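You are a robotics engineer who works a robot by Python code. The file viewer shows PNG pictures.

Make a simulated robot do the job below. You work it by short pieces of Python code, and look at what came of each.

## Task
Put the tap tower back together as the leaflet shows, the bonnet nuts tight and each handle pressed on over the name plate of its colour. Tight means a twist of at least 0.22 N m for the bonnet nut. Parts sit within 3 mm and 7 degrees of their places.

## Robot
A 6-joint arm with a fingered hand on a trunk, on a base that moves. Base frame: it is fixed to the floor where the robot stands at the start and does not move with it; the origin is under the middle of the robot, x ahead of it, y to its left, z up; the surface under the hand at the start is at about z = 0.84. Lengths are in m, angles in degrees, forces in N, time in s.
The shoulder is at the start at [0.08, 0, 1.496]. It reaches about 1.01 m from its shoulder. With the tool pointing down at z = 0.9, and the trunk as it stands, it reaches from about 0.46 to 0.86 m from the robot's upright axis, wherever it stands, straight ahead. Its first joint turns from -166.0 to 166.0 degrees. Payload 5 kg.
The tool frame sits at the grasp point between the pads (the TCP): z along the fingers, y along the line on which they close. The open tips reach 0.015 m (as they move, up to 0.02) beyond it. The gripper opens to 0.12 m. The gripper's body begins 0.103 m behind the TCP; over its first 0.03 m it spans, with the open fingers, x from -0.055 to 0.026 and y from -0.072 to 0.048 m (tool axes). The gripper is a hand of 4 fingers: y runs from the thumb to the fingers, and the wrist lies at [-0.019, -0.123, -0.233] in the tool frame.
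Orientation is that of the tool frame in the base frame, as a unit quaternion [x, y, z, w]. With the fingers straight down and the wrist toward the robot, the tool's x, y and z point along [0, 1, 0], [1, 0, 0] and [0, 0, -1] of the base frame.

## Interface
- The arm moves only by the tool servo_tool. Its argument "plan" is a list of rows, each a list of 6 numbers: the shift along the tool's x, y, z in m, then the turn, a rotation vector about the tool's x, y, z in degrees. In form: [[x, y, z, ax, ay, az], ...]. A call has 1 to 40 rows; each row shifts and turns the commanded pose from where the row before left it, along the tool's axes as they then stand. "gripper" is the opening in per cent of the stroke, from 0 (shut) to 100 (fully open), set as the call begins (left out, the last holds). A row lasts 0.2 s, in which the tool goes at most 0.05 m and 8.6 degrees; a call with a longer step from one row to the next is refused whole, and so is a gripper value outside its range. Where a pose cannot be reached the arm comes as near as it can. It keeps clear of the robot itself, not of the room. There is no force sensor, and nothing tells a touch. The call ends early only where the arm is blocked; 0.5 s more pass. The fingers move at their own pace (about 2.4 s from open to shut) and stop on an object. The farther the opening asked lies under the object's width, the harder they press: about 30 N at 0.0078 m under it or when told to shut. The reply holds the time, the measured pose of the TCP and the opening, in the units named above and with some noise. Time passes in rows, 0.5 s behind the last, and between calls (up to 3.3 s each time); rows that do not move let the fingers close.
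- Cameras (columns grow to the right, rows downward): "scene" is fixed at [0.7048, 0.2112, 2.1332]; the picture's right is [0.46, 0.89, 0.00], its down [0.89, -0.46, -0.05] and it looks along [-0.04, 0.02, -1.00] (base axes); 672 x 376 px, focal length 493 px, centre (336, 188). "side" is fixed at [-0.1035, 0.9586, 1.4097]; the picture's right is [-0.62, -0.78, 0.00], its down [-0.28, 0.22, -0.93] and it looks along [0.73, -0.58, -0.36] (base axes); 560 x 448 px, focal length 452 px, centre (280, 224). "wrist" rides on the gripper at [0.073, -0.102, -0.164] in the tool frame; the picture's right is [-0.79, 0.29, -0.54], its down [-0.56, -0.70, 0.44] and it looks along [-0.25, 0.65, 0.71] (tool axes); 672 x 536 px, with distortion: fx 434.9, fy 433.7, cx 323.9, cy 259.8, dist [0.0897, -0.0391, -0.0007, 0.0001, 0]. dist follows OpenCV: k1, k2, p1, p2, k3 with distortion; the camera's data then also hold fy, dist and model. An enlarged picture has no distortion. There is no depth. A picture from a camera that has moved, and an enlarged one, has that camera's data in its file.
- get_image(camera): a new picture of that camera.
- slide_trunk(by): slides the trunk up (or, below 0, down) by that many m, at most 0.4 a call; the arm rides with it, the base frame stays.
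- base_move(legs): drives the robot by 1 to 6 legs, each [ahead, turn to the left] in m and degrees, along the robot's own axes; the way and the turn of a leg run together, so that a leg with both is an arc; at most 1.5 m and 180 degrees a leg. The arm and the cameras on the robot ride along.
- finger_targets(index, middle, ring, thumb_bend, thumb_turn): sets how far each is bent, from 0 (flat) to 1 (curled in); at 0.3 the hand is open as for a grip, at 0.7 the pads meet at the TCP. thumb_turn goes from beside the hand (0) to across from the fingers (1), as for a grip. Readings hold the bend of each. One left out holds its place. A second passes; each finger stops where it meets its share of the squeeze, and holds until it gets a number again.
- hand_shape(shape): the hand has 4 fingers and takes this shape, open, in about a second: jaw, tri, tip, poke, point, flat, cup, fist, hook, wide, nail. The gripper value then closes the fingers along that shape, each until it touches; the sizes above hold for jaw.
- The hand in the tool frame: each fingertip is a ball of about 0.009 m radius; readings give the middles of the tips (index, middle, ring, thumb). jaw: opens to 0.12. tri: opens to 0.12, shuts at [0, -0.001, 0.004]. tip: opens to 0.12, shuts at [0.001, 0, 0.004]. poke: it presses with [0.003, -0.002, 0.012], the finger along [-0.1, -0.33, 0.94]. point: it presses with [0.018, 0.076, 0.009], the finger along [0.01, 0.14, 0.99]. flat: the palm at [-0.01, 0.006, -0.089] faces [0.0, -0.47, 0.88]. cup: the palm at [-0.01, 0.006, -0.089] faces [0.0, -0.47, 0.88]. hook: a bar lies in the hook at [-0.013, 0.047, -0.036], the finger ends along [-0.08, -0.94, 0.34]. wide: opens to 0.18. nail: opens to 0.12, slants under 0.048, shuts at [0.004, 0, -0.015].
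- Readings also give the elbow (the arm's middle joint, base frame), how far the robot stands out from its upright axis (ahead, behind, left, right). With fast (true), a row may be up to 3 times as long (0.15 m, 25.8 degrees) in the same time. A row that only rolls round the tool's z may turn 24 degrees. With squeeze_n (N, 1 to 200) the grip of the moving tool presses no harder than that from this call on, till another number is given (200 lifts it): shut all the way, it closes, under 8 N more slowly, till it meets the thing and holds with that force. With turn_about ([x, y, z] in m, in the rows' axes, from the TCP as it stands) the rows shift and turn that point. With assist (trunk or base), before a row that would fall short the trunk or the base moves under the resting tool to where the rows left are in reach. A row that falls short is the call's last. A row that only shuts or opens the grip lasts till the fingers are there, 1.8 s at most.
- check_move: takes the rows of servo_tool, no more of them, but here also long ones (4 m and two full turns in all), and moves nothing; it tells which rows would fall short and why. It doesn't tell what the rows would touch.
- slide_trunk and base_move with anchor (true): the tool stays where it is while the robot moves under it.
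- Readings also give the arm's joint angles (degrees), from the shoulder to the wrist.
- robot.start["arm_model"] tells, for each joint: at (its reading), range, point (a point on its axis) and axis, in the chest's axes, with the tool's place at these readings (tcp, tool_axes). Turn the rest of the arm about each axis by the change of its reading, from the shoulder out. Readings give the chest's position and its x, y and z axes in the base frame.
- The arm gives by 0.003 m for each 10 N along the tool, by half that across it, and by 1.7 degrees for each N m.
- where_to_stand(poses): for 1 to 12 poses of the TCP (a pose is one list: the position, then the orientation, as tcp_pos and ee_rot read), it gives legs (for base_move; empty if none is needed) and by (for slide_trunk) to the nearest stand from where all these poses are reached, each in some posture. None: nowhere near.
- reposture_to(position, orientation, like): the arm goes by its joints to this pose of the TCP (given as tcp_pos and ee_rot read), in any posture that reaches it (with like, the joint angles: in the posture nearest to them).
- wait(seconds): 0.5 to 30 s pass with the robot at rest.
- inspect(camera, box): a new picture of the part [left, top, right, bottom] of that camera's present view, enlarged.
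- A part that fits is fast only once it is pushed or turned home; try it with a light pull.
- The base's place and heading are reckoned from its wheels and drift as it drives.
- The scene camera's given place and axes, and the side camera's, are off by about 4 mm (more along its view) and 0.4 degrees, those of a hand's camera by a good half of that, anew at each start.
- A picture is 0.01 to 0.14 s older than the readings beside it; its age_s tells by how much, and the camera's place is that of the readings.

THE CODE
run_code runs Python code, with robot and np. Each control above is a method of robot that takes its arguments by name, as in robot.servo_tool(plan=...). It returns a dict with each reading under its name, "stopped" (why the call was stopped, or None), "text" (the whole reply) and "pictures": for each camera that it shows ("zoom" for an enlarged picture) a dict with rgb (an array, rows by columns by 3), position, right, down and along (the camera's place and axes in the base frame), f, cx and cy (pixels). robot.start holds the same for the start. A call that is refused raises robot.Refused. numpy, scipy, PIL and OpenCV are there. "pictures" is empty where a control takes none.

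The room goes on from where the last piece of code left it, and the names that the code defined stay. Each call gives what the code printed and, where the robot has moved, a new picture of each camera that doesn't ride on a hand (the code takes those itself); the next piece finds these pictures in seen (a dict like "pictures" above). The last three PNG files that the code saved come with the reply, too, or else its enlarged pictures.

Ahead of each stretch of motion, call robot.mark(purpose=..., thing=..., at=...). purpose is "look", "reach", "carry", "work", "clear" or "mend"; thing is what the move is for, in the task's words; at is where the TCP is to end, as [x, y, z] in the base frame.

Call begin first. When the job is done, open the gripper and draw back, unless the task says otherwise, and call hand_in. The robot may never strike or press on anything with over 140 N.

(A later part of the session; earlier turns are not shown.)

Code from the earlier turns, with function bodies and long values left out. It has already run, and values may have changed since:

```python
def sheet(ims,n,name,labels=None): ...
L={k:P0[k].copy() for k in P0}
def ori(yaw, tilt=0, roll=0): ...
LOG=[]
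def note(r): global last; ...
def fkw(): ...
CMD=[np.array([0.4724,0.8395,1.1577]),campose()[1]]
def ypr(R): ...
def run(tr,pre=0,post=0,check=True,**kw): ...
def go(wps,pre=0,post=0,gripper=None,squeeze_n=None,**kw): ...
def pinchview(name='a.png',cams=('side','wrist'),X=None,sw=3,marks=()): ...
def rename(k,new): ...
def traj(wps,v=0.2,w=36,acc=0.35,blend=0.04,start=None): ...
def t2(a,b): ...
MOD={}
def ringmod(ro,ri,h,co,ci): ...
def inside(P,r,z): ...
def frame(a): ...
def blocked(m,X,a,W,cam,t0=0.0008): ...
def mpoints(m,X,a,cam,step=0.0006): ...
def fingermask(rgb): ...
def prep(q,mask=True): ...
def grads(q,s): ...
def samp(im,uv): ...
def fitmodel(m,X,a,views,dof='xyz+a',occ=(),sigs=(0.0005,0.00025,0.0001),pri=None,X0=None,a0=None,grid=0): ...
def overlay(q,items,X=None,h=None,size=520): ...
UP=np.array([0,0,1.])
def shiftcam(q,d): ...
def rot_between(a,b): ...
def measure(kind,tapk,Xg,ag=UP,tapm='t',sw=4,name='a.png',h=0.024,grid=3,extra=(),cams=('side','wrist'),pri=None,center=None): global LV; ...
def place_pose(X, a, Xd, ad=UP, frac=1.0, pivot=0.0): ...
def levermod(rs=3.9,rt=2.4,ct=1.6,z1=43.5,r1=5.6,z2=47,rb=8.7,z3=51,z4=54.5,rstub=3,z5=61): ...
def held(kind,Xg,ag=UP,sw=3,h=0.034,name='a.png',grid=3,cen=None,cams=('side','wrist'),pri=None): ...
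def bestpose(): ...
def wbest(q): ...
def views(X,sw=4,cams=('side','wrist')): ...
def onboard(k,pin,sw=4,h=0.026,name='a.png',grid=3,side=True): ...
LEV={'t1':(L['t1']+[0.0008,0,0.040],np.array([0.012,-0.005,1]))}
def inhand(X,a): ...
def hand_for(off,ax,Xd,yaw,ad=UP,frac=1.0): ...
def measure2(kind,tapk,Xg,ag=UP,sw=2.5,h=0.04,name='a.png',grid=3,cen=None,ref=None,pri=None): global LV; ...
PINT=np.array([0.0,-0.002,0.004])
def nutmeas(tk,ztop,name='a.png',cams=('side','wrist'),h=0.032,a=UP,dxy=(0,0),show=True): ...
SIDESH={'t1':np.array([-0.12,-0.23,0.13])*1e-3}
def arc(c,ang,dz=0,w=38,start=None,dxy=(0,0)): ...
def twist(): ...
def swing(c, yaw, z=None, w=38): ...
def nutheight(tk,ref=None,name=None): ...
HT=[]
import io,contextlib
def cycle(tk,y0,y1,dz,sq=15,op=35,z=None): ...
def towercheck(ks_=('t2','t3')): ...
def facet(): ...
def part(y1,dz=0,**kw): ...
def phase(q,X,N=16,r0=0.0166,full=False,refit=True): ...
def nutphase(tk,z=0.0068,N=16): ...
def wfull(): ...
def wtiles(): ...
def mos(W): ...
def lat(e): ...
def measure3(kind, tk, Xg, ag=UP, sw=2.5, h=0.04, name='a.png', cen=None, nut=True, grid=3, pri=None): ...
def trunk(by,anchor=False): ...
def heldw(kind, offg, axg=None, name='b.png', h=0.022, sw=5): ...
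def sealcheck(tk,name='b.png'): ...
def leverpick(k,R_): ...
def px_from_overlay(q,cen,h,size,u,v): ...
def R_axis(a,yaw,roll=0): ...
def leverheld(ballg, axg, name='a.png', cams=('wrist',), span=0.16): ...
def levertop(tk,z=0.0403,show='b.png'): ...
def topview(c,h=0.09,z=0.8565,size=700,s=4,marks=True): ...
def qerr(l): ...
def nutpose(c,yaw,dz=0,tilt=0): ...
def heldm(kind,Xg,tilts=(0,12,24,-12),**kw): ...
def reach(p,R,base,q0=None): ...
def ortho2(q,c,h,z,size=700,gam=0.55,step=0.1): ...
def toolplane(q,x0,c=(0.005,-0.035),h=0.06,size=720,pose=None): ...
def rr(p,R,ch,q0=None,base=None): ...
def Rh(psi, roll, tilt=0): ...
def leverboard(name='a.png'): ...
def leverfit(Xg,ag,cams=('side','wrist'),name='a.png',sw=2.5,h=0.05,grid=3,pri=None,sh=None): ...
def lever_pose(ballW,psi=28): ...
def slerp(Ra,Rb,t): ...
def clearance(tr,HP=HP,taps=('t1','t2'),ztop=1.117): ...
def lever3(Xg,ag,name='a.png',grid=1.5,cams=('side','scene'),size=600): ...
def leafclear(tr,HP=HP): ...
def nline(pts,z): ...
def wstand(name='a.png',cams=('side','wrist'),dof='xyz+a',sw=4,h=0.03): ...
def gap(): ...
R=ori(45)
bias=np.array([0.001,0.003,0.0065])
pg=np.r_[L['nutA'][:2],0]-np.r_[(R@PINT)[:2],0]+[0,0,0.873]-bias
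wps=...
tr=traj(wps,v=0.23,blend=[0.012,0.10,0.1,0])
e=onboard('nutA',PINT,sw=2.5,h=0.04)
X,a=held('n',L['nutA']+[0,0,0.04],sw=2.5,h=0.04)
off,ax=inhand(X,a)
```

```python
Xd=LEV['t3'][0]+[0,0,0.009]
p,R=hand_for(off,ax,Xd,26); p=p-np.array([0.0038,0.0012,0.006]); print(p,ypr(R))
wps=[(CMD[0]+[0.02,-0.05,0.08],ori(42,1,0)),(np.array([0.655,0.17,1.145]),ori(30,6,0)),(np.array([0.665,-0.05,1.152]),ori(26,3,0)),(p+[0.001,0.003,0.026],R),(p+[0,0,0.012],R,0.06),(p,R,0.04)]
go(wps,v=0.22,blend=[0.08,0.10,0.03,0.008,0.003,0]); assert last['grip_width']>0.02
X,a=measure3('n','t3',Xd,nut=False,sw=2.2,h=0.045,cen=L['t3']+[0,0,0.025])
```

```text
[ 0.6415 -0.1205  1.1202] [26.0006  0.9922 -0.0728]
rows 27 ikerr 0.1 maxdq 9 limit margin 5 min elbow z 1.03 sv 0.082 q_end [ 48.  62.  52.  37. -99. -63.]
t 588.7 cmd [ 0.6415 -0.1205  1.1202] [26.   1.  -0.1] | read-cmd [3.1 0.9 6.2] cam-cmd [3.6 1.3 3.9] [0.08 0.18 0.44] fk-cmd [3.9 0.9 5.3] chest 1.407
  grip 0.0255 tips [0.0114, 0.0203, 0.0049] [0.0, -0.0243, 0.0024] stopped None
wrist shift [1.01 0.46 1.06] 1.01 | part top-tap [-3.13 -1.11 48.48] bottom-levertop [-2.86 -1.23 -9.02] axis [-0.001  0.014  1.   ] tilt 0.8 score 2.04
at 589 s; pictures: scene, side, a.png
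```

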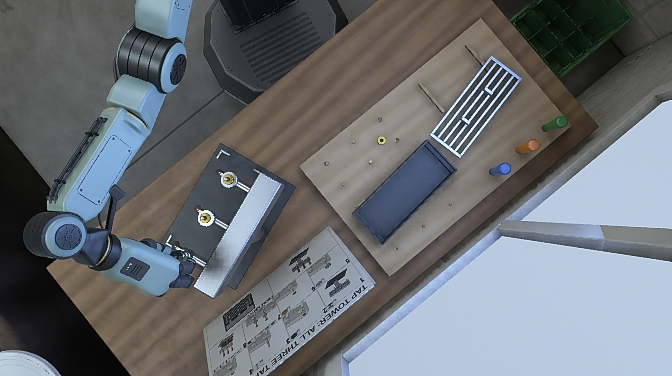

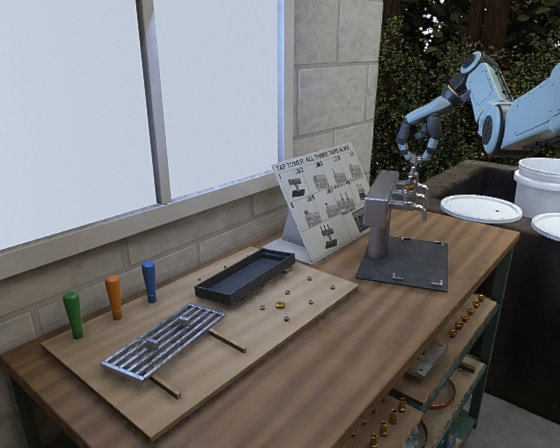

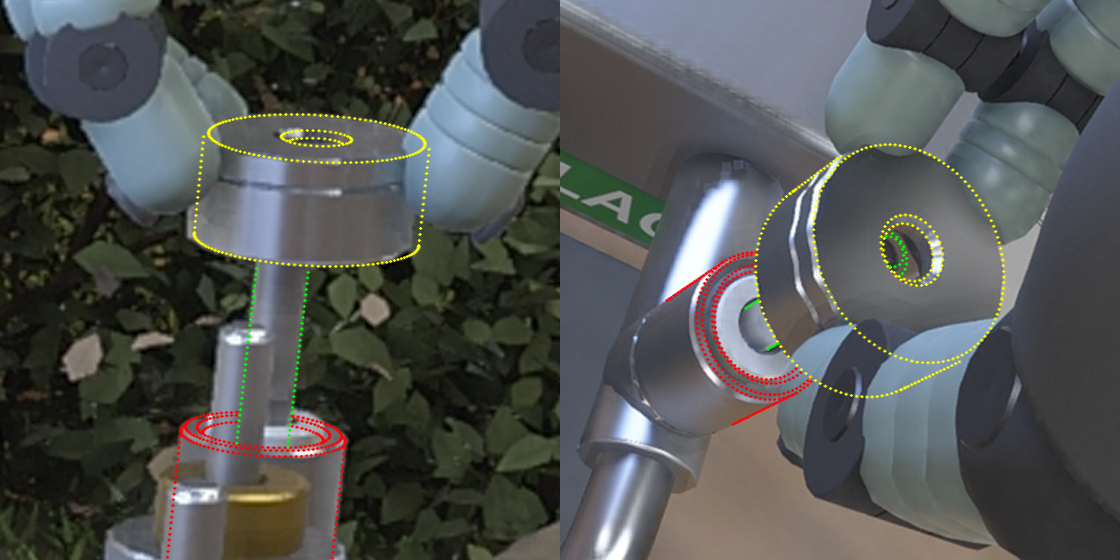

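```python
p1=CMD[0]+[0.0024,0.0007,-0.001]; p2=p1+[0,0,-0.0115]
go([(p1,CMD[1],0.02),(p2,CMD[1],0.02)],blend=0.0005)
X,a=measure3('n','t3',L['t3']+[0,0,0.036],nut=False,sw=2.2,h=0.04,cen=L['t3']+[0,0,0.02]); print(last['chest axes'][0])
```

```text
rows 4 ikerr 0.0 maxdq 1 limit margin 17 min elbow z 1.25 sv 0.080 q_end [ 48.  61.  51.  36. -98. -63.]
t 589.7 cmd [ 0.6439 -0.1198  1.1077] [26.   1.  -0.1] | read-cmd [2.4 1.9 4. ] cam-cmd [3.2 1.8 4.5] [0.07 0.24 0.45] fk-cmd [3.1 2.  3.8] chest 1.407
  grip 0.0255 tips [0.0114, 0.0203, 0.0049] [0.0, -0.0243, 0.0024] stopped None
wrist shift [0.7  0.91 0.79] 1.05 | part top-tap [-0.68 -0.   34.8 ] bottom-levertop [ -0.15   0.16 -22.69] axis [-0.015 -0.002  1.   ] tilt 0.9 score 1.84
[0.9999, 0.011, -0.0002]
at 590 s; pictures: scene, side, a.png
```

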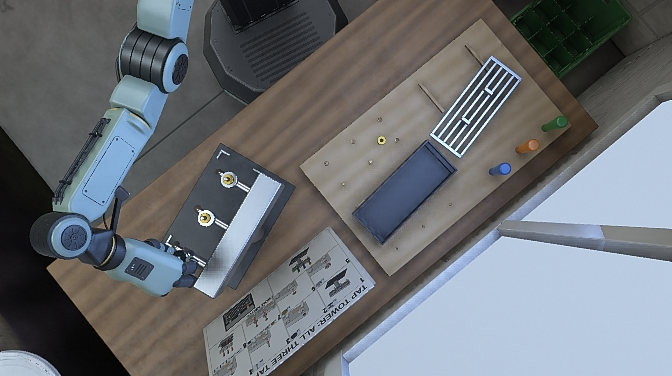

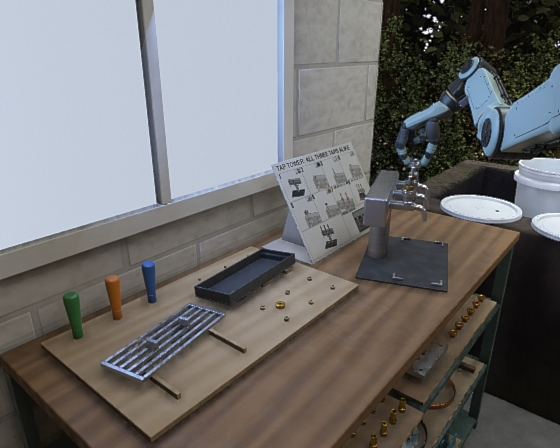

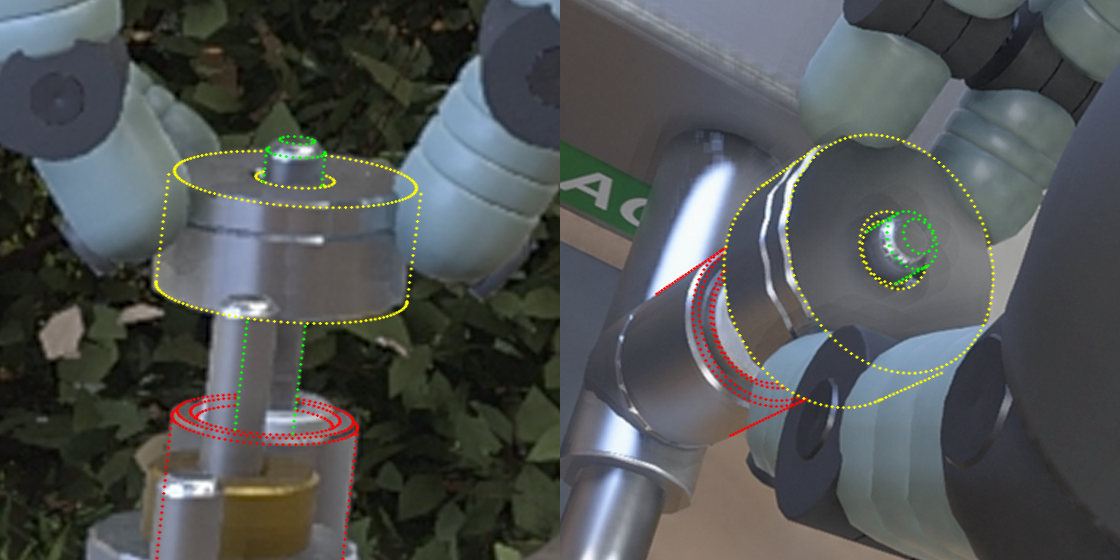

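```python
go([(CMD[0]+[0.0002,0,-0.016],CMD[1],0.035),(CMD[0]+[0.0002,0,-0.0237],CMD[1],0.015)],blend=0.002)
im=nutheight('t3'); print(last['chest axes'][0],bestpose()[0]); 
V=views(L['t3']+[0,0,0.005],3); shiftcam(V[0],SIDESH['t3']); shiftcam(V[1],np.array([0.0007,0.0007,0.0007]))
sheet([overlay(q,[(MOD['t'],L['t3'],UP),(MOD['n'],L['t3']+[0,0,0.0115],UP)],L['t3']+[0,0,0.004],0.032,520) for q in V]+[im],3,'a.png')
```

```text
rows 6 ikerr 0.1 maxdq 1 limit margin 18 min elbow z 1.24 sv 0.077 q_end [ 48.  60.  49.  36. -95. -65.]
t 591.2 cmd [ 0.6441 -0.1198  1.084 ] [26.   1.  -0.1] | read-cmd [ 4.6 -0.2  9. ] cam-cmd [4.1 0.2 8.7] [-0.15  0.07  0.39] fk-cmd [ 3.1 -1.   7.9] chest 1.407
  grip 0.0254 tips [0.0112, 0.0198, 0.0039] [0.0, -0.0243, 0.0024] stopped None
  nut edge height 6.25 mm (strength 5, cols 100)
[0.9999, 0.0109, 0.0004] [ 0.6479 -0.1202  1.0925]
at 591 s; pictures: scene, side, a.png
```

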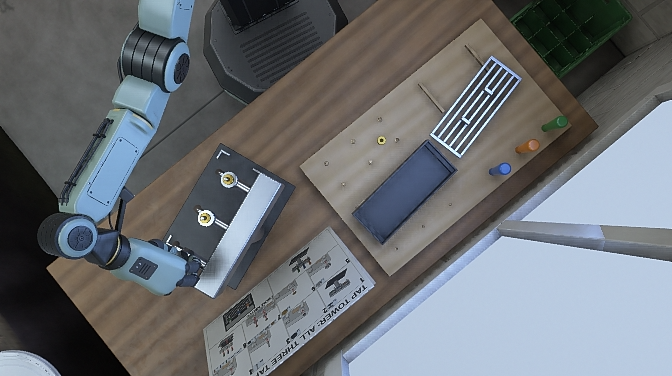

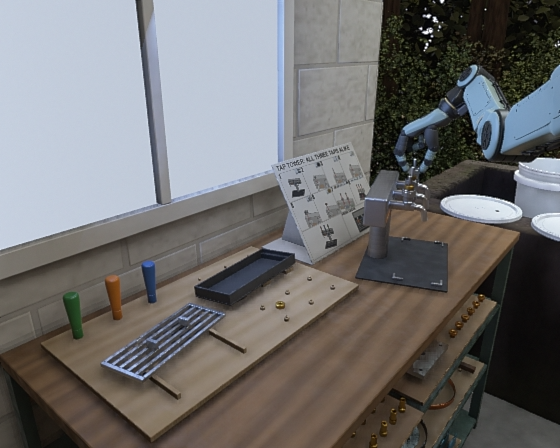

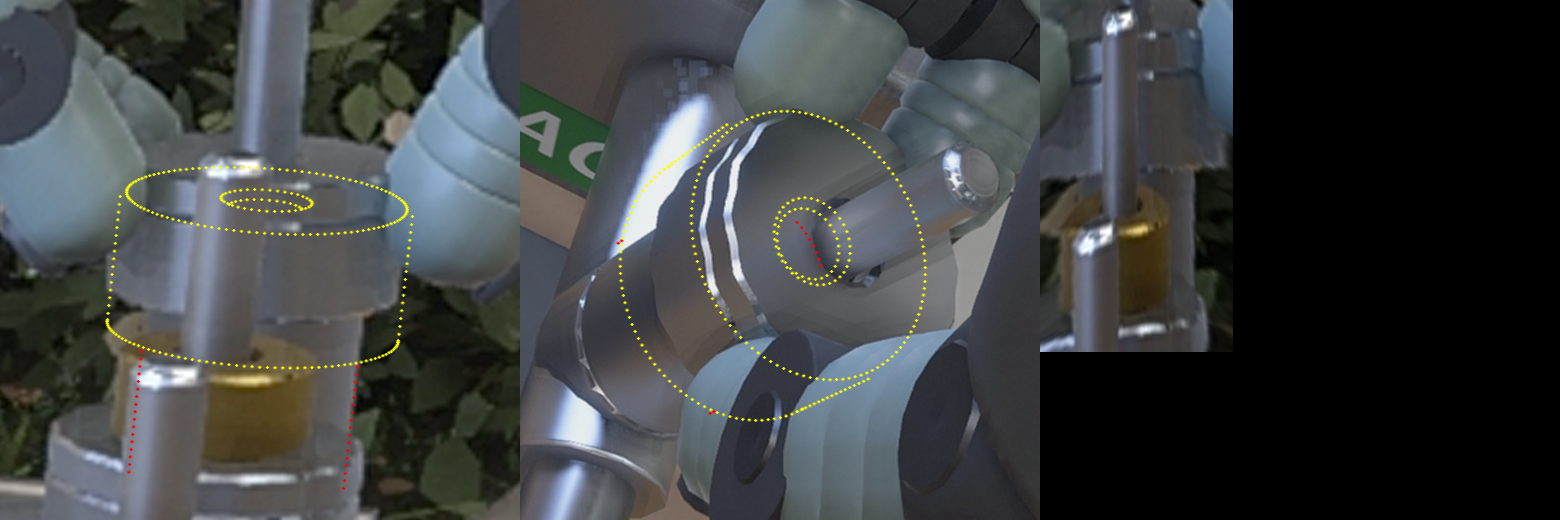

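```python
X,a=measure3('n','t3',L['t3']+[0,-0.001,0.017],nut=False,sw=2.2,h=0.034,cen=L['t3']+[0,0,0.012],grid=1.5)
```

```text
wrist shift [ 1.19 -0.51  1.15] 1.62 | part top-tap [ 0.81 -0.88 16.64] bottom-levertop [  0.52  -0.03 -40.84] axis [ 0.032 -0.042  0.999] tilt 3.0 score 1.36
at 591 s; pictures: a.png
```

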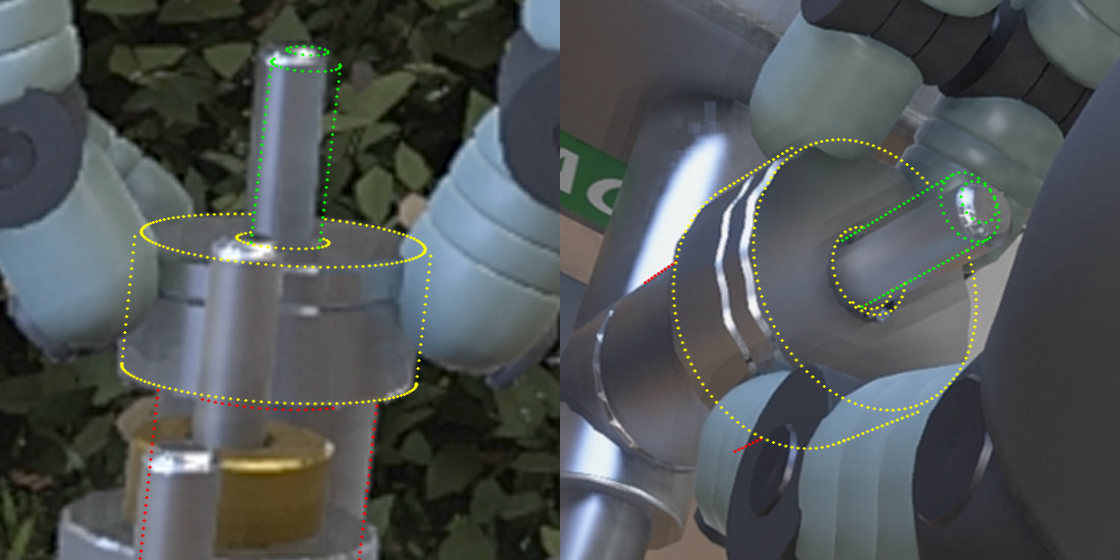

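```python
go([(CMD[0]+[0,0,0.005],CMD[1]),(CMD[0]+[-0.0006,0.0004,0.0058],CMD[1])],v=0.015,blend=0.0005)
X,a=measure3('n','t3',L['t3']+[0,0,0.018],nut=False,sw=2.2,h=0.034,cen=L['t3']+[0,0,0.012],grid=1.5); print(last['chest axes'][0])
```

```text
rows 3 ikerr 0.1 maxdq 1 limit margin 19 min elbow z 1.24 sv 0.077 q_end [ 48.  60.  50.  36. -96. -64.]
t 592.0 cmd [ 0.6435 -0.1194  1.0898] [26.   1.  -0.1] | read-cmd [4.6 1.6 5.7] cam-cmd [4.7 2.2 4.4] [0.08 0.12 0.41] fk-cmd [5.2 2.1 5.7] chest 1.4077
  grip 0.0261 tips [0.0112, 0.0198, 0.0039] [0.0006, -0.0246, 0.0033] stopped None
wrist shift [-0.22  1.32 -0.09] 1.81 | part top-tap [ 1.75  0.12 17.71] bottom-levertop [  2.22  -0.11 -39.78] axis [-0.012  0.021  1.   ] tilt 1.4 score 1.79
[0.9999, 0.0111, -0.0001]
at 592 s; pictures: scene, side, a.png
```

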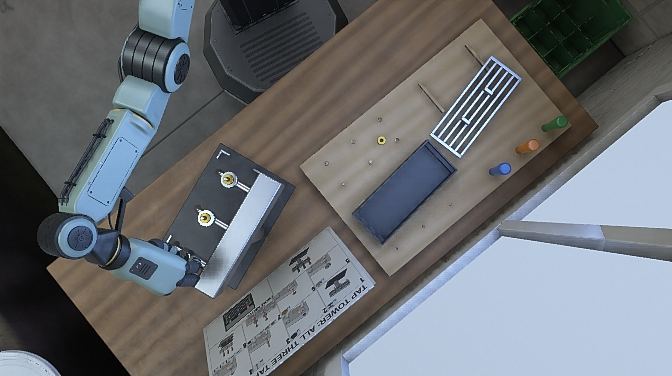

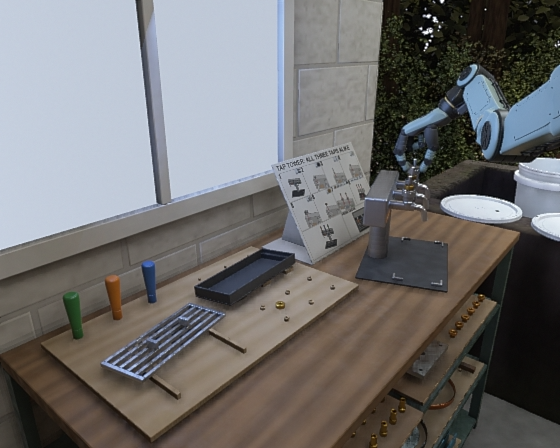

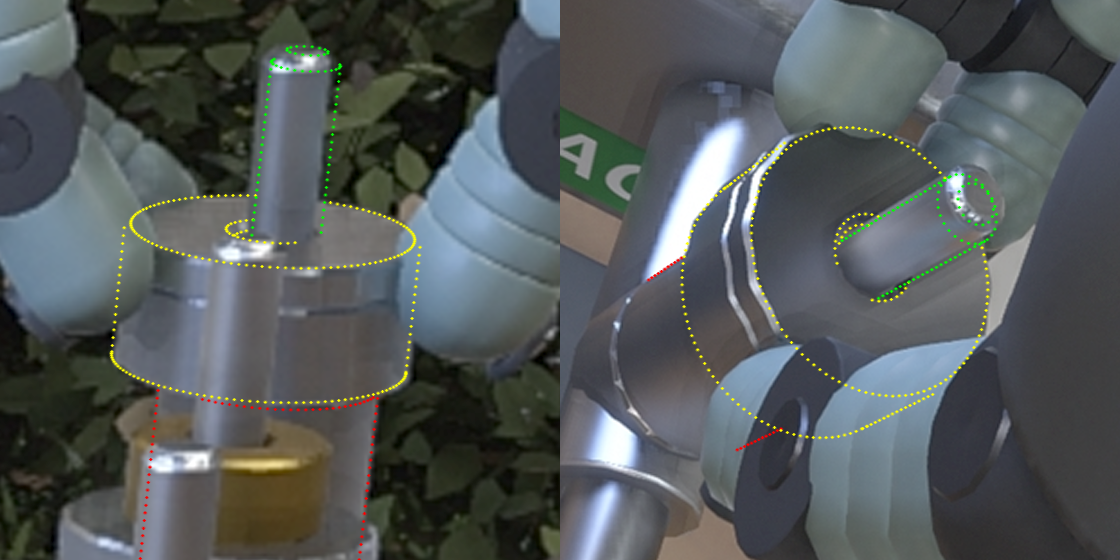

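```python
go([(CMD[0]+[-0.002,-0.0001,0],CMD[1])],v=0.015)
X,a=measure3('n','t3',L['t3']+[0,0,0.0177],nut=False,sw=2.2,h=0.034,cen=L['t3']+[0,0,0.012],grid=1.5); print(last['chest axes'][0])
```

```text
rows 1 ikerr 0.0 maxdq 2 limit margin 19 min elbow z 1.24 sv 0.080 q_end [ 48.  60.  51.  36. -96. -64.]
t 592.7 cmd [ 0.6415 -0.1195  1.0898] [26.   1.  -0.1] | read-cmd [4.9 2.2 4.8] cam-cmd [5.  1.  5.3] [0.04 0.11 0.42] fk-cmd [4.5 1.5 6.2] chest 1.4078
  grip 0.0255 tips [0.0112, 0.0198, 0.0039] [0.0012, -0.024, 0.0035] stopped None
wrist shift [-0.41  0.67 -0.35] 1.55 | part top-tap [-0.18  0.16 18.52] bottom-levertop [  0.13  -0.2  -38.97] axis [-0.003  0.029  1.   ] tilt 1.6 score 1.84
[0.9999, 0.0111, 0.0]
at 593 s; pictures: scene, side, a.png
```

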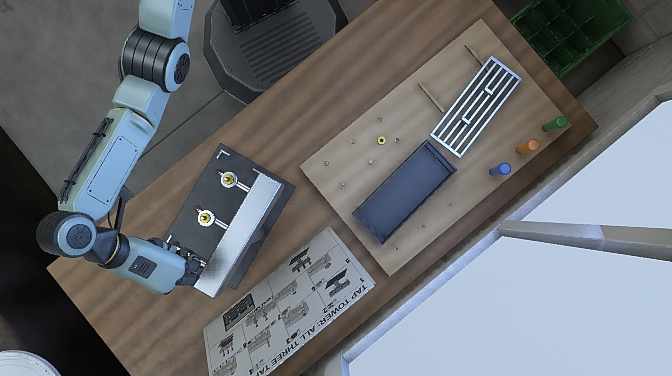

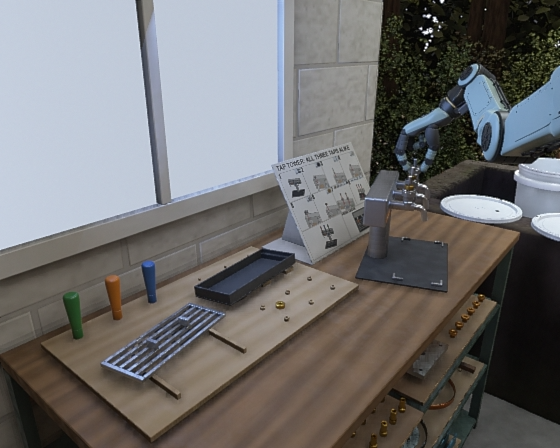

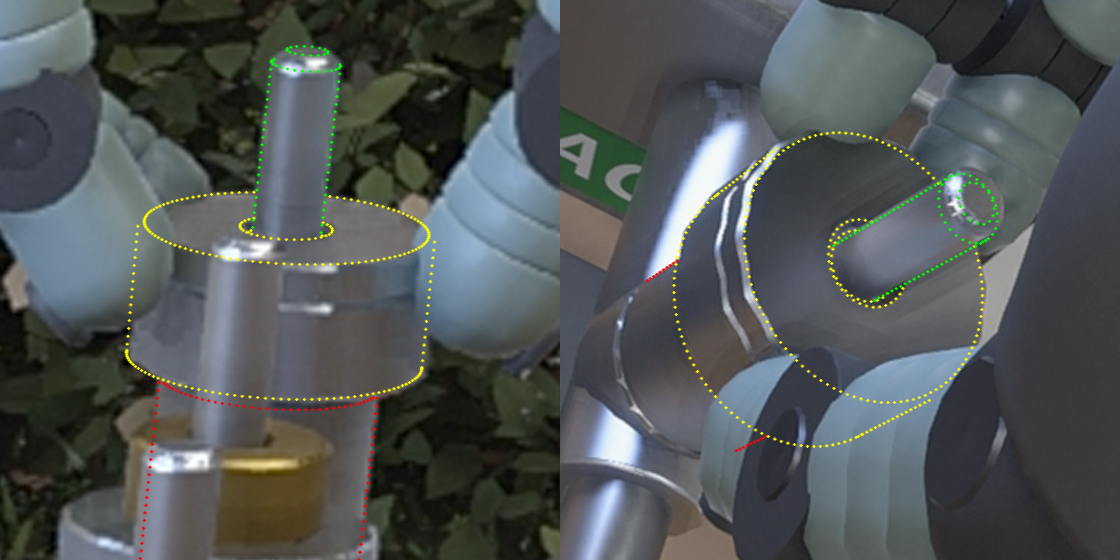

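```python
go([(CMD[0]+[-0.0002,0,-0.0073],CMD[1])],v=0.012)
im=nutheight('t3'); print(last['chest axes'][0],bestpose()[0]); 
V=views(L['t3']+[0,0,0.005],3); shiftcam(V[0],SIDESH['t3']); shiftcam(V[1],np.array([0.0,0.0007,0.0]))
sheet([overlay(q,[(MOD['t'],L['t3'],UP),(MOD['n'],L['t3']+[0,0,0.0115],UP)],L['t3']+[0,0,0.004],0.032,520) for q in V]+[im],3,'a.png')
```

```text
rows 4 ikerr 0.1 maxdq 1 limit margin 19 min elbow z 1.23 sv 0.079 q_end [ 48.  60.  50.  36. -96. -65.]
t 593.7 cmd [ 0.6413 -0.1195  1.0825] [26.   1.  -0.1] | read-cmd [5.2 1.5 5.4] cam-cmd [4.5 1.9 4.9] [-0.05  0.21  0.44] fk-cmd [4.8 1.5 6.1] chest 1.4078
  grip 0.0255 tips [0.0112, 0.0198, 0.0039] [0.0012, -0.024, 0.0035] stopped None
  nut edge height 11.15 mm (strength 11, cols 88)
[0.9999, 0.0111, -0.0004] [ 0.6461 -0.1179  1.088 ]
at 594 s; pictures: scene, side, a.png
```

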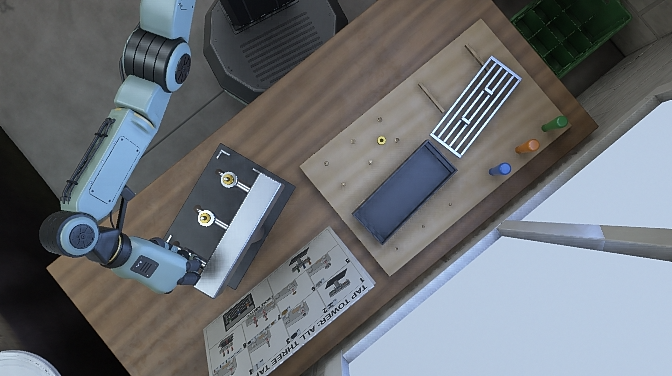

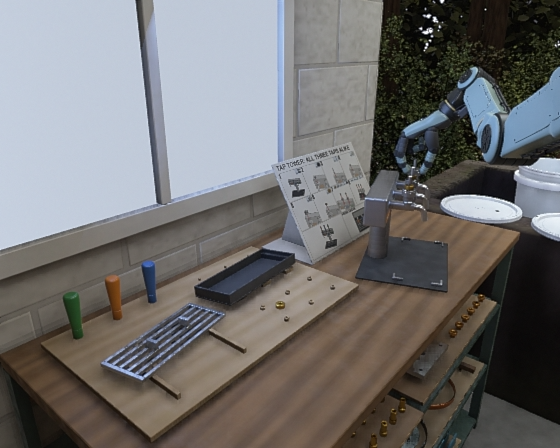

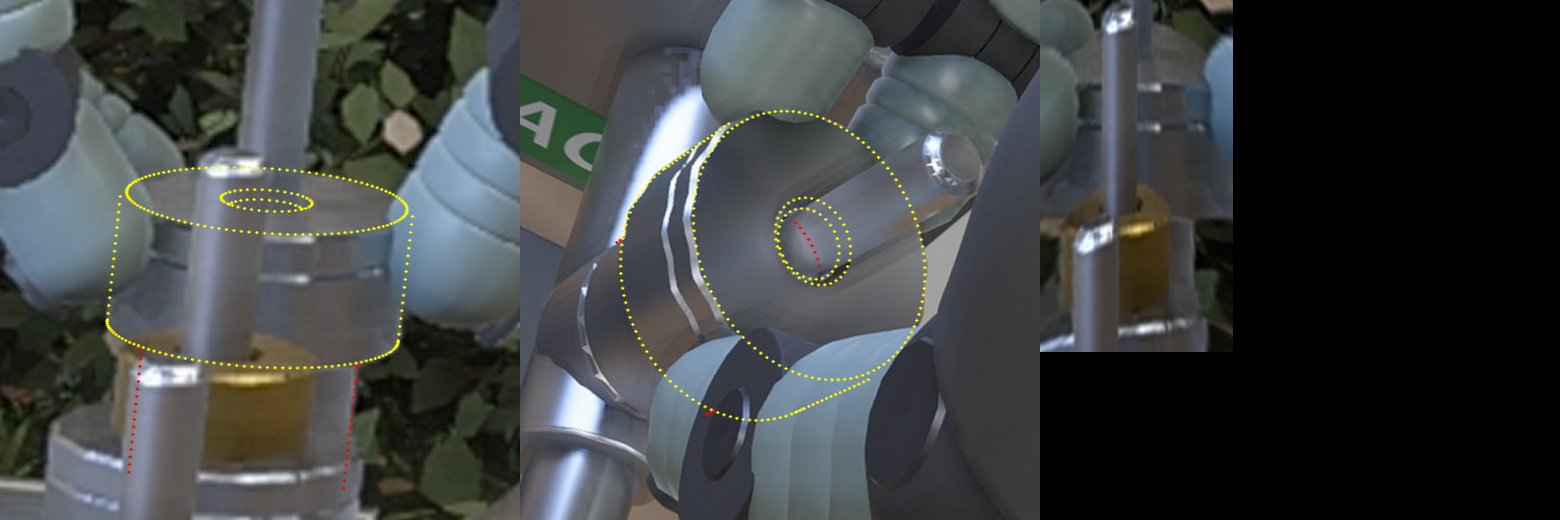

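```python
robot.mark(purpose='work',thing='bonnet nut',at=(L['t3']+[0,0,0.006]).tolist())
p,R=bestpose(); nax=R.T@(L['t3']+[0,0,0.008]-p); print(nax)
c=CMD[0]+CMD[1]@np.array([0.0002,0.0003,0.004]); print(c)
r=run(arc(c,-148,dz=-0.0012,dxy=(0.0006,0.0003))); print(last['chest axes'][0],last['fingertips'],twist())
p,R=bestpose(); print('true-cmd',(p-CMD[0])*1e3,'nut axis in tool',R.T@(L['t3']+[0,0,0.007]-p))
NH=[nutheight('t3')]; sheet(NH,1,'b.png')
```

```text
[-0.0004 -0.0002  0.004 ]
[ 0.6415 -0.1192  1.0785]
rows 22 ikerr 0.0 maxdq 8 limit margin 9 min elbow z 1.14 sv 0.069 q_end [  28.   62.   45.  -40. -106.   83.]
t 598.3 cmd [ 0.6422 -0.1185  1.0813] [-122.     1.    -0.1] | read-cmd [ 4.1 -0.2  6.4] cam-cmd [ 4.7 -0.5  4.9] [-0.13  0.23  0.03] fk-cmd [4.6 0.5 6.8] chest 1.4078
  grip 0.0248 tips [0.01, 0.0201, 0.0049] [0.0012, -0.024, 0.0035] stopped None
[0.9999, 0.011, 0.0001] [[0.01, 0.0201, 0.0049], [-0.012, 0.02, 0.004], [-0.0328, -0.0053, -0.0781], [0.0012, -0.024, 0.0035]] [-0.1861  0.204   0.0666]
true-cmd [ 4.493  -0.0161  6.111 ] nut axis in tool [-0.0005 -0.      0.0044]
  nut edge height 10.50 mm (strength 40, cols 95)
at 598 s; pictures: scene, side, b.png
```

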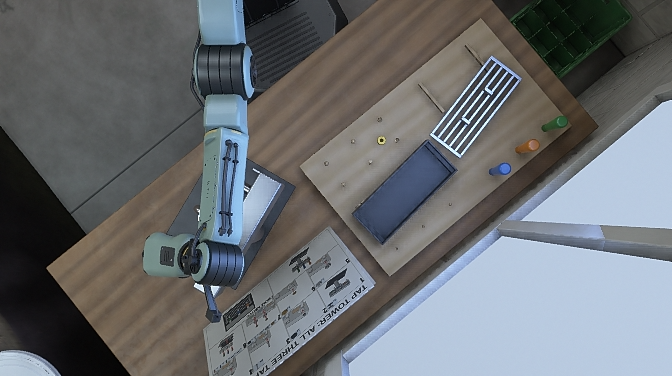

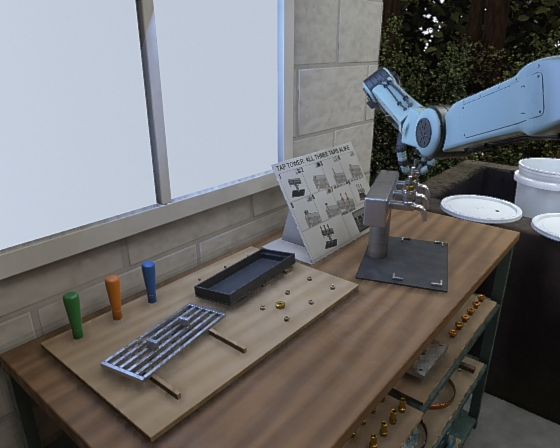

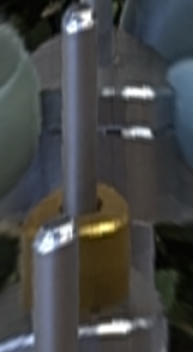

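```python
NOFF=np.array([0.0,-0.0005,0.004])
CN=np.r_[L['t3'][:2]-[0.0042,0.0005],0]; z0=(CMD[0]+CMD[1]@NOFF)[2]-0.001
NH=[]
for i in range(6):
    d,tw=cycle('t3',26,-122,-0.0006,z=z0 if i==0 else None)
    if not(0.4<d<0.85): print('unexpected advance',d); break
    if HT[-1]<7.1: break
sheet(NH[-6:],6,'b.png')
```

```text
nut edge height 10.50 mm (strength 8, cols 95)
t 610.1 stop None [0.9999, 0.011, -0.0011] tips [0.0122, 0.0198, 0.0054] [-0.0122, 0.0208, 0.0038] [0.0019, -0.0235, 0.0024] twist [0.17 0.11 0.24] [-0.36 -0.09  0.13] true-cmd [5.4 0.7 5.7]
  nut edge height 9.85 mm (strength 28, cols 80)
  nut edge height 9.70 mm (strength 3, cols 88)
t 621.7 stop None [0.9999, 0.011, -0.0006] tips [0.011, 0.0196, 0.0052] [-0.0111, 0.0204, 0.0048] [0.0002, -0.0243, 0.0036] twist [-0.05  0.02  0.35] [-0.26  0.06  0.08] true-cmd [ 4.3 -0.2  5.8]
  nut edge height 9.25 mm (strength 55, cols 62)
  nut edge height 9.15 mm (strength 8, cols 98)
t 633.6 stop None [0.9999, 0.011, -0.0005] tips [0.0115, 0.0203, 0.0044] [-0.0112, 0.02, 0.0044] [0.0003, -0.0247, 0.0031] twist [ 0.05 -0.09  0.47] [0.18 0.19 0.01] true-cmd [4.4 0.3 5.9]
  nut edge height 8.60 mm (strength 37, cols 99)
  nut edge height 13.60 mm (strength 5, cols 96)
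t 645.5 stop None [0.9999, 0.0111, -0.0006] tips [0.0116, 0.0205, 0.0044] [-0.0123, 0.0206, 0.0035] [0.0006, -0.0239, 0.002] twist [-0.23  0.17  0.44] [-0.12 -0.06 -0.12] true-cmd [4.3 1.1 7.2]
  nut edge height 8.00 mm (strength 27, cols 97)
unexpected advance 5.60000000000016
at 645 s; pictures: scene, side, b.png
```

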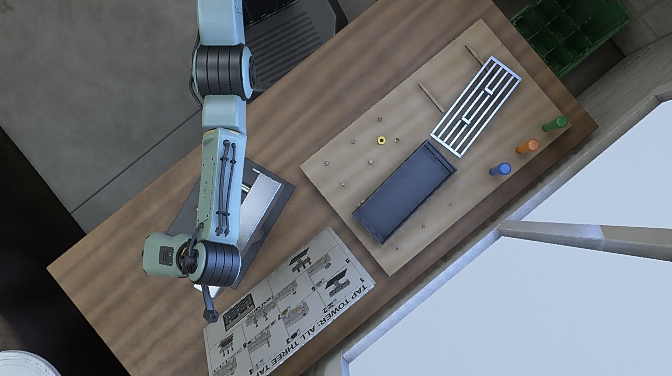

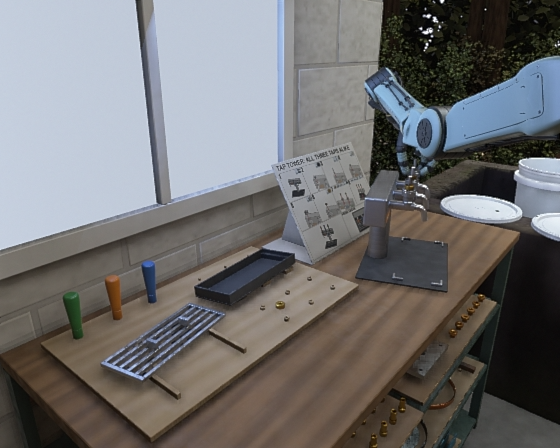

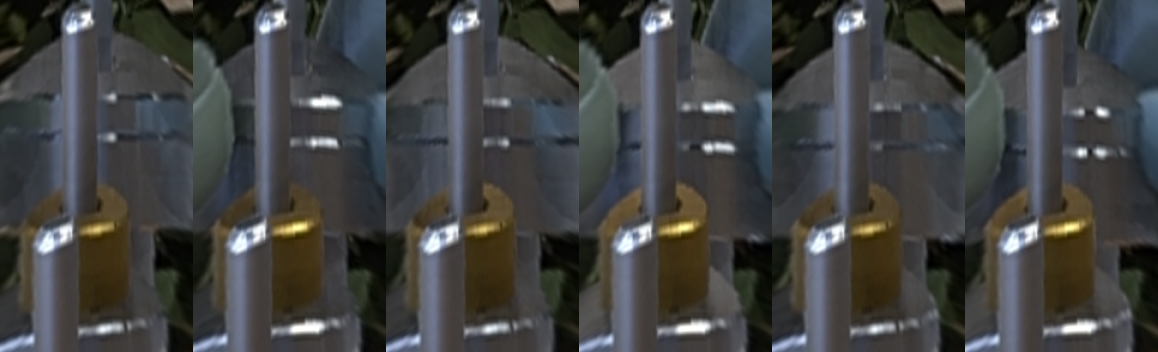

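```python
NH=[]
for i in range(2): cycle('t3',26,-122,-0.0006)
with contextlib.redirect_stdout(io.StringIO()) as o: r=run(swing(CN,10),pre=1,gripper=35)
print(r['stopped'],twist(),nutphase('t3')); NH.append(nutheight('t3')); FA=[facet()]
p,R=bestpose(); print('nut axis in tool',R.T@(L['t3']+[0,0,0.0072]-p))
sheet(NH,len(NH),'b.png')
```

```text
nut edge height 7.95 mm (strength 3, cols 92)
t 657.3 stop None [0.9999, 0.0109, -0.0006] tips [0.0116, 0.0188, 0.0054] [-0.0108, 0.0191, 0.0042] [-0.0003, -0.0251, 0.0031] twist [ 0.09 -0.11  0.41] [-0.1  -0.12  0.09] true-cmd [4.9 0.1 8.1]
  nut edge height 7.40 mm (strength 54, cols 92)
  nut edge height 7.30 mm (strength 9, cols 104)
t 669.0 stop None [0.9999, 0.0109, -0.0004] tips [0.0122, 0.0194, 0.0039] [-0.012, 0.0205, 0.0046] [-0.0009, -0.026, 0.0024] twist [ 0.17 -0.06  0.37] [-0.12  0.13  0.25] true-cmd [5.1 0.  8.4]
  nut edge height 6.75 mm (strength 29, cols 99)
None [0.218  0.1266 0.384 ] (np.float64(20.5), 79.87)
  nut edge height 6.75 mm (strength 6, cols 113)
nut axis in tool [ 0.0005 -0.0021  0.0009]
at 675 s; pictures: scene, side, b.png
```

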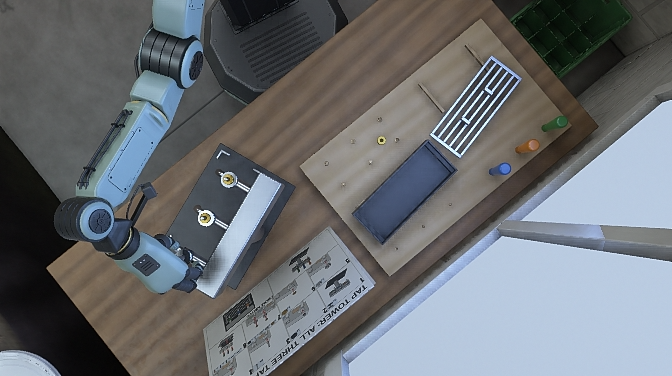

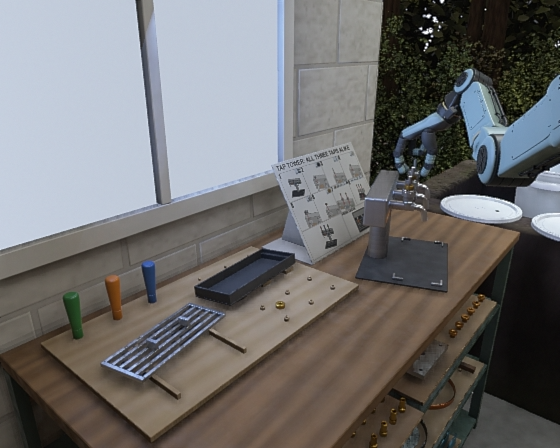

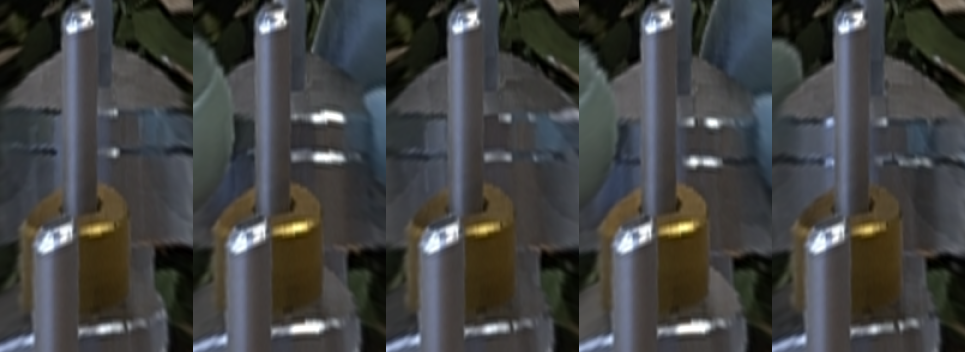

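```python
go([(CMD[0]+[-0.0008,0,-0.002],CMD[1])],v=0.02,post=4,gripper=0,squeeze_n=30); CN=CMD[0]+CMD[1]@NOFF
ph=nutphase('t3'); print(ph,twist(),qerr(LOG[-1]).round(2)); ph=ph[0]; y=10
for y1 in (-69,-80,-91,-102):
    part(y1,-0.0003 if y==10 else 0); p2=nutphase('t3'); moved=(ph-p2[0])%22.5; print('  nut moved',moved,'of',(y-y1)%22.5,p2,qerr(LOG[-1]).round(2)); ph=p2[0]; nutheight('t3'); FA.append(facet())
    stuck=(moved<4 or moved>19.5) and y!=10
    if stuck and y1<=-91: break
    y=y1
sheet(FA[-3:],3,'a.png')
```

```text
rows 1 ikerr 0.0 maxdq 2 limit margin 22 min elbow z 1.19 sv 0.107 q_end [ 47.  53.  63.  30. -93. -48.]
t 676.1 cmd [ 0.6417 -0.1187  1.0747] [10. -0.  0.] | read-cmd [3.9 0.1 7.7] cam-cmd [5.5 0.5 7.2] [0.23 0.09 0.21] fk-cmd [5.9 0.2 7.8] chest 1.4069
  grip 0.0223 tips [0.0115, 0.0204, 0.0049] [0.0017, -0.0228, 0.003] stopped None
(np.float64(21.5), 44.94) [0.1941 0.0565 0.1559] [-0.23  1.23 -1.19  0.04 -0.12  0.23]
yaw -69 t 679.1 stop None [0.9999, 0.0111, -0.001] grip 0.0198 tips [0.011, 0.0187, 0.004] [-0.0124, 0.0201, 0.0049] [-0.002, -0.0239, 0.0031] twist [-0.06 -0.14  0.51] true-cmd [6.2 1.  8.5]
  nut moved 6.0 of 11.5 (np.float64(15.5), 50.16) [-0.16  1.09 -0.54  0.19 -0.34 -0.33]
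  nut edge height 4.35 mm (strength 7, cols 59)
yaw -80 t 680.2 stop None [0.9999, 0.0108, -0.0007] grip 0.019 tips [0.011, 0.0187, 0.004] [-0.0124, 0.0201, 0.0049] [-0.002, -0.0239, 0.0031] twist [-0.14 -0.15  0.47] true-cmd [6.8 0.8 8.3]
  nut moved 9.0 of 11.0 (np.float64(6.5), 48.0) [-0.25  1.08 -0.61  0.08 -0.1  -0.32]
  nut edge height 6.45 mm (strength 23, cols 123)
yaw -91 t 681.3 stop None [0.9999, 0.011, -0.0006] grip 0.0189 tips [0.0121, 0.0181, 0.0048] [-0.0124, 0.0201, 0.0049] [-0.002, -0.0239, 0.0031] twist [-0.31  0.16  0.48] true-cmd [ 6.8 -0.5  8. ]
  nut moved 8.5 of 11.0 (np.float64(20.5), 54.93) [-0.29  1.3  -1.25 -0.26  0.17 -0.25]
  nut edge height 7.15 mm (strength 4, cols 85)
yaw -102 t 682.3 stop None [0.9999, 0.0111, -0.001] grip 0.019 tips [0.0121, 0.0181, 0.0048] [-0.0128, 0.0197, 0.0045] [-0.002, -0.0239, 0.0031] twist [-0.39  0.09  0.75] true-cmd [ 6.2 -0.6  9.1]
  nut moved 8.5 of 11.0 (np.float64(12.0), 58.2) [-0.21  1.16 -0.68 -0.2   0.1  -0.68]
  nut edge height 6.50 mm (strength 13, cols 37)
at 682 s; pictures: scene, side, a.png
```

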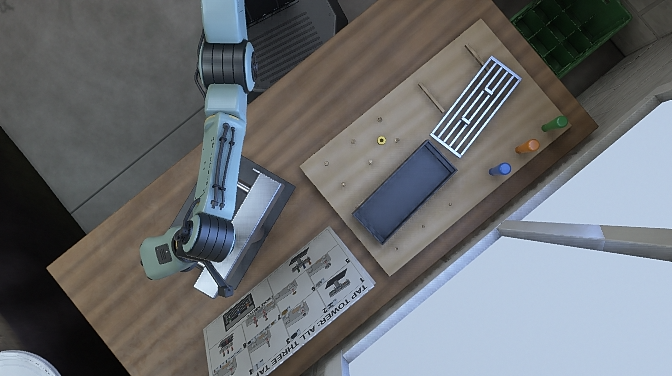

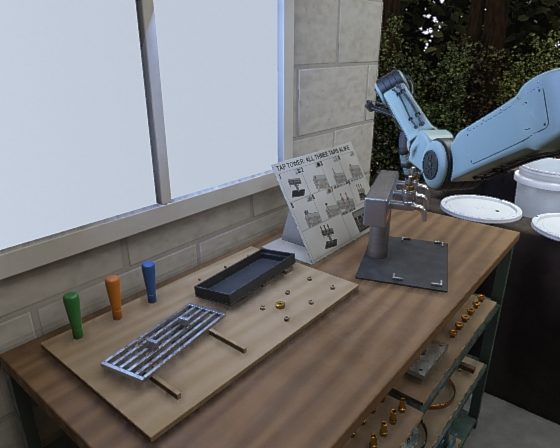

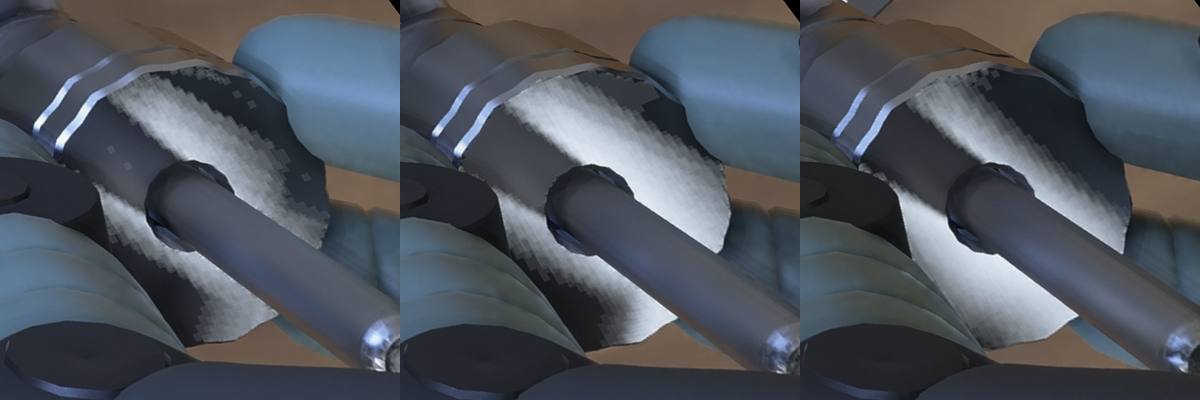

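```python
y=-102
for y1 in (-113,-123):
    part(y1,0); p2=nutphase('t3'); moved=(ph-p2[0])%22.5; print('  nut moved',moved,'of',(y-y1)%22.5,p2,qerr(LOG[-1]).round(2)); ph=p2[0]; nutheight('t3'); FA.append(facet()); y=y1
    if moved<2.5 or moved>19.5: break
sheet(FA[-3:],3,'a.png')
```

```text
yaw -113 t 683.3 stop None [0.9999, 0.011, -0.0009] grip 0.02 tips [0.0121, 0.0181, 0.0048] [-0.0128, 0.0197, 0.0045] [-0.0028, -0.0252, 0.003] twist [-0.22 -0.04  1.02] true-cmd [ 7.2 -0.5  9.2]
  nut moved 7.0 of 11.0 (np.float64(5.0), 68.18) [-0.24  1.15 -0.7  -0.05  0.3  -0.77]
  nut edge height 6.35 mm (strength 24, cols 86)
yaw -123 t 684.6 stop None [1.0, 0.0095, -0.0012] grip 0.0108 tips [0.0106, 0.0096, 0.0032] [-0.0108, 0.0125, 0.0033] [0.0164, 0.0029, -0.0059] twist [-0.69 -0.12 -0.04] true-cmd [  6.3 -10.6   8.5]
  nut moved 22.0 of 10.0 (np.float64(5.5), 59.69) [ 0.12  1.83 -2.48 -0.38  1.09  0.51]
  nut edge height 6.40 mm (strength 19, cols 72)
at 685 s; pictures: scene, side, a.png
```

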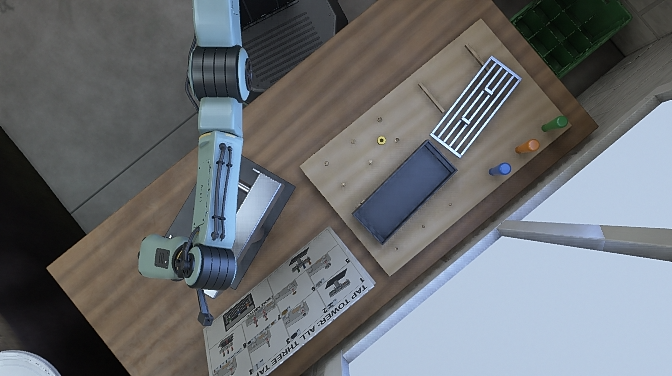

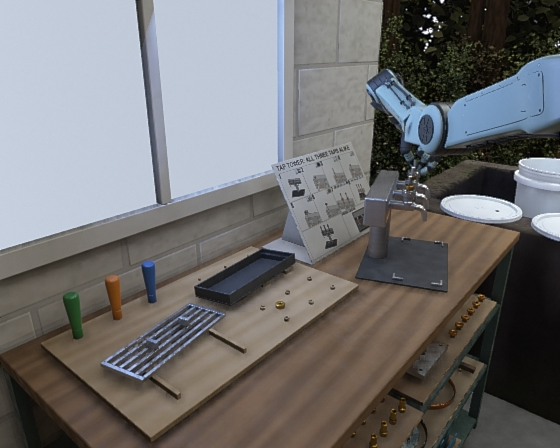

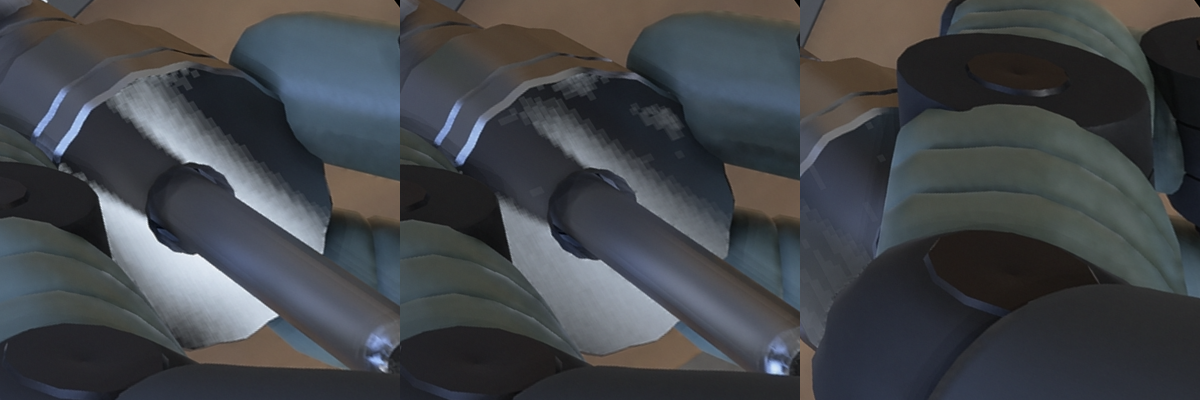

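```python
robot.mark(purpose='clear',thing='bonnet nut',at=(CMD[0]+[0,0,0.06]).tolist())
run([],post=2,gripper=42); print(twist(),nutphase('t3'),last['fingertips'],last['chest axes'][0],last['robot x, y, heading'] if 'robot x, y, heading' in last else ''); nutheight('t3')
V=views(L['t3']+[0,0,0.015],2.5); shiftcam(V[0],SIDESH['t3'])
sheet([overlay(q,[(MOD['t'],L['t3'],UP),(MOD['n'],L['t3']+[0,0,0.0068],UP),(MOD['l'],*LEV['t3'])],L['t3']+[0,0,0.015],0.04,560) for q in V],2,'a.png')
```

```text
t 686.9 cmd [ 0.6409 -0.1192  1.0744] [-123.   -0.    0.] | read-cmd [5.2 0.4 8.7] cam-cmd [ 5.7 -1.   8.5] [-0.13  0.01  0.29] fk-cmd [ 5.3 -0.4  8.8] chest 1.4071
  grip 0.0511 tips [0.0105, 0.0342, 0.0043] [0.0003, -0.035, 0.0026] stopped None
[-0.1107  0.0713  0.3064] (np.float64(7.0), 89.72) [[0.0105, 0.0342, 0.0043], [-0.011, 0.0352, 0.0047], [-0.0328, -0.008, -0.065], [0.0003, -0.035, 0.0026]] [0.9999, 0.0109, -0.0001] [-0.0227, 0.3204, 0.7]
  nut edge height 6.55 mm (strength 55, cols 76)
at 687 s; pictures: scene, side, a.png
```

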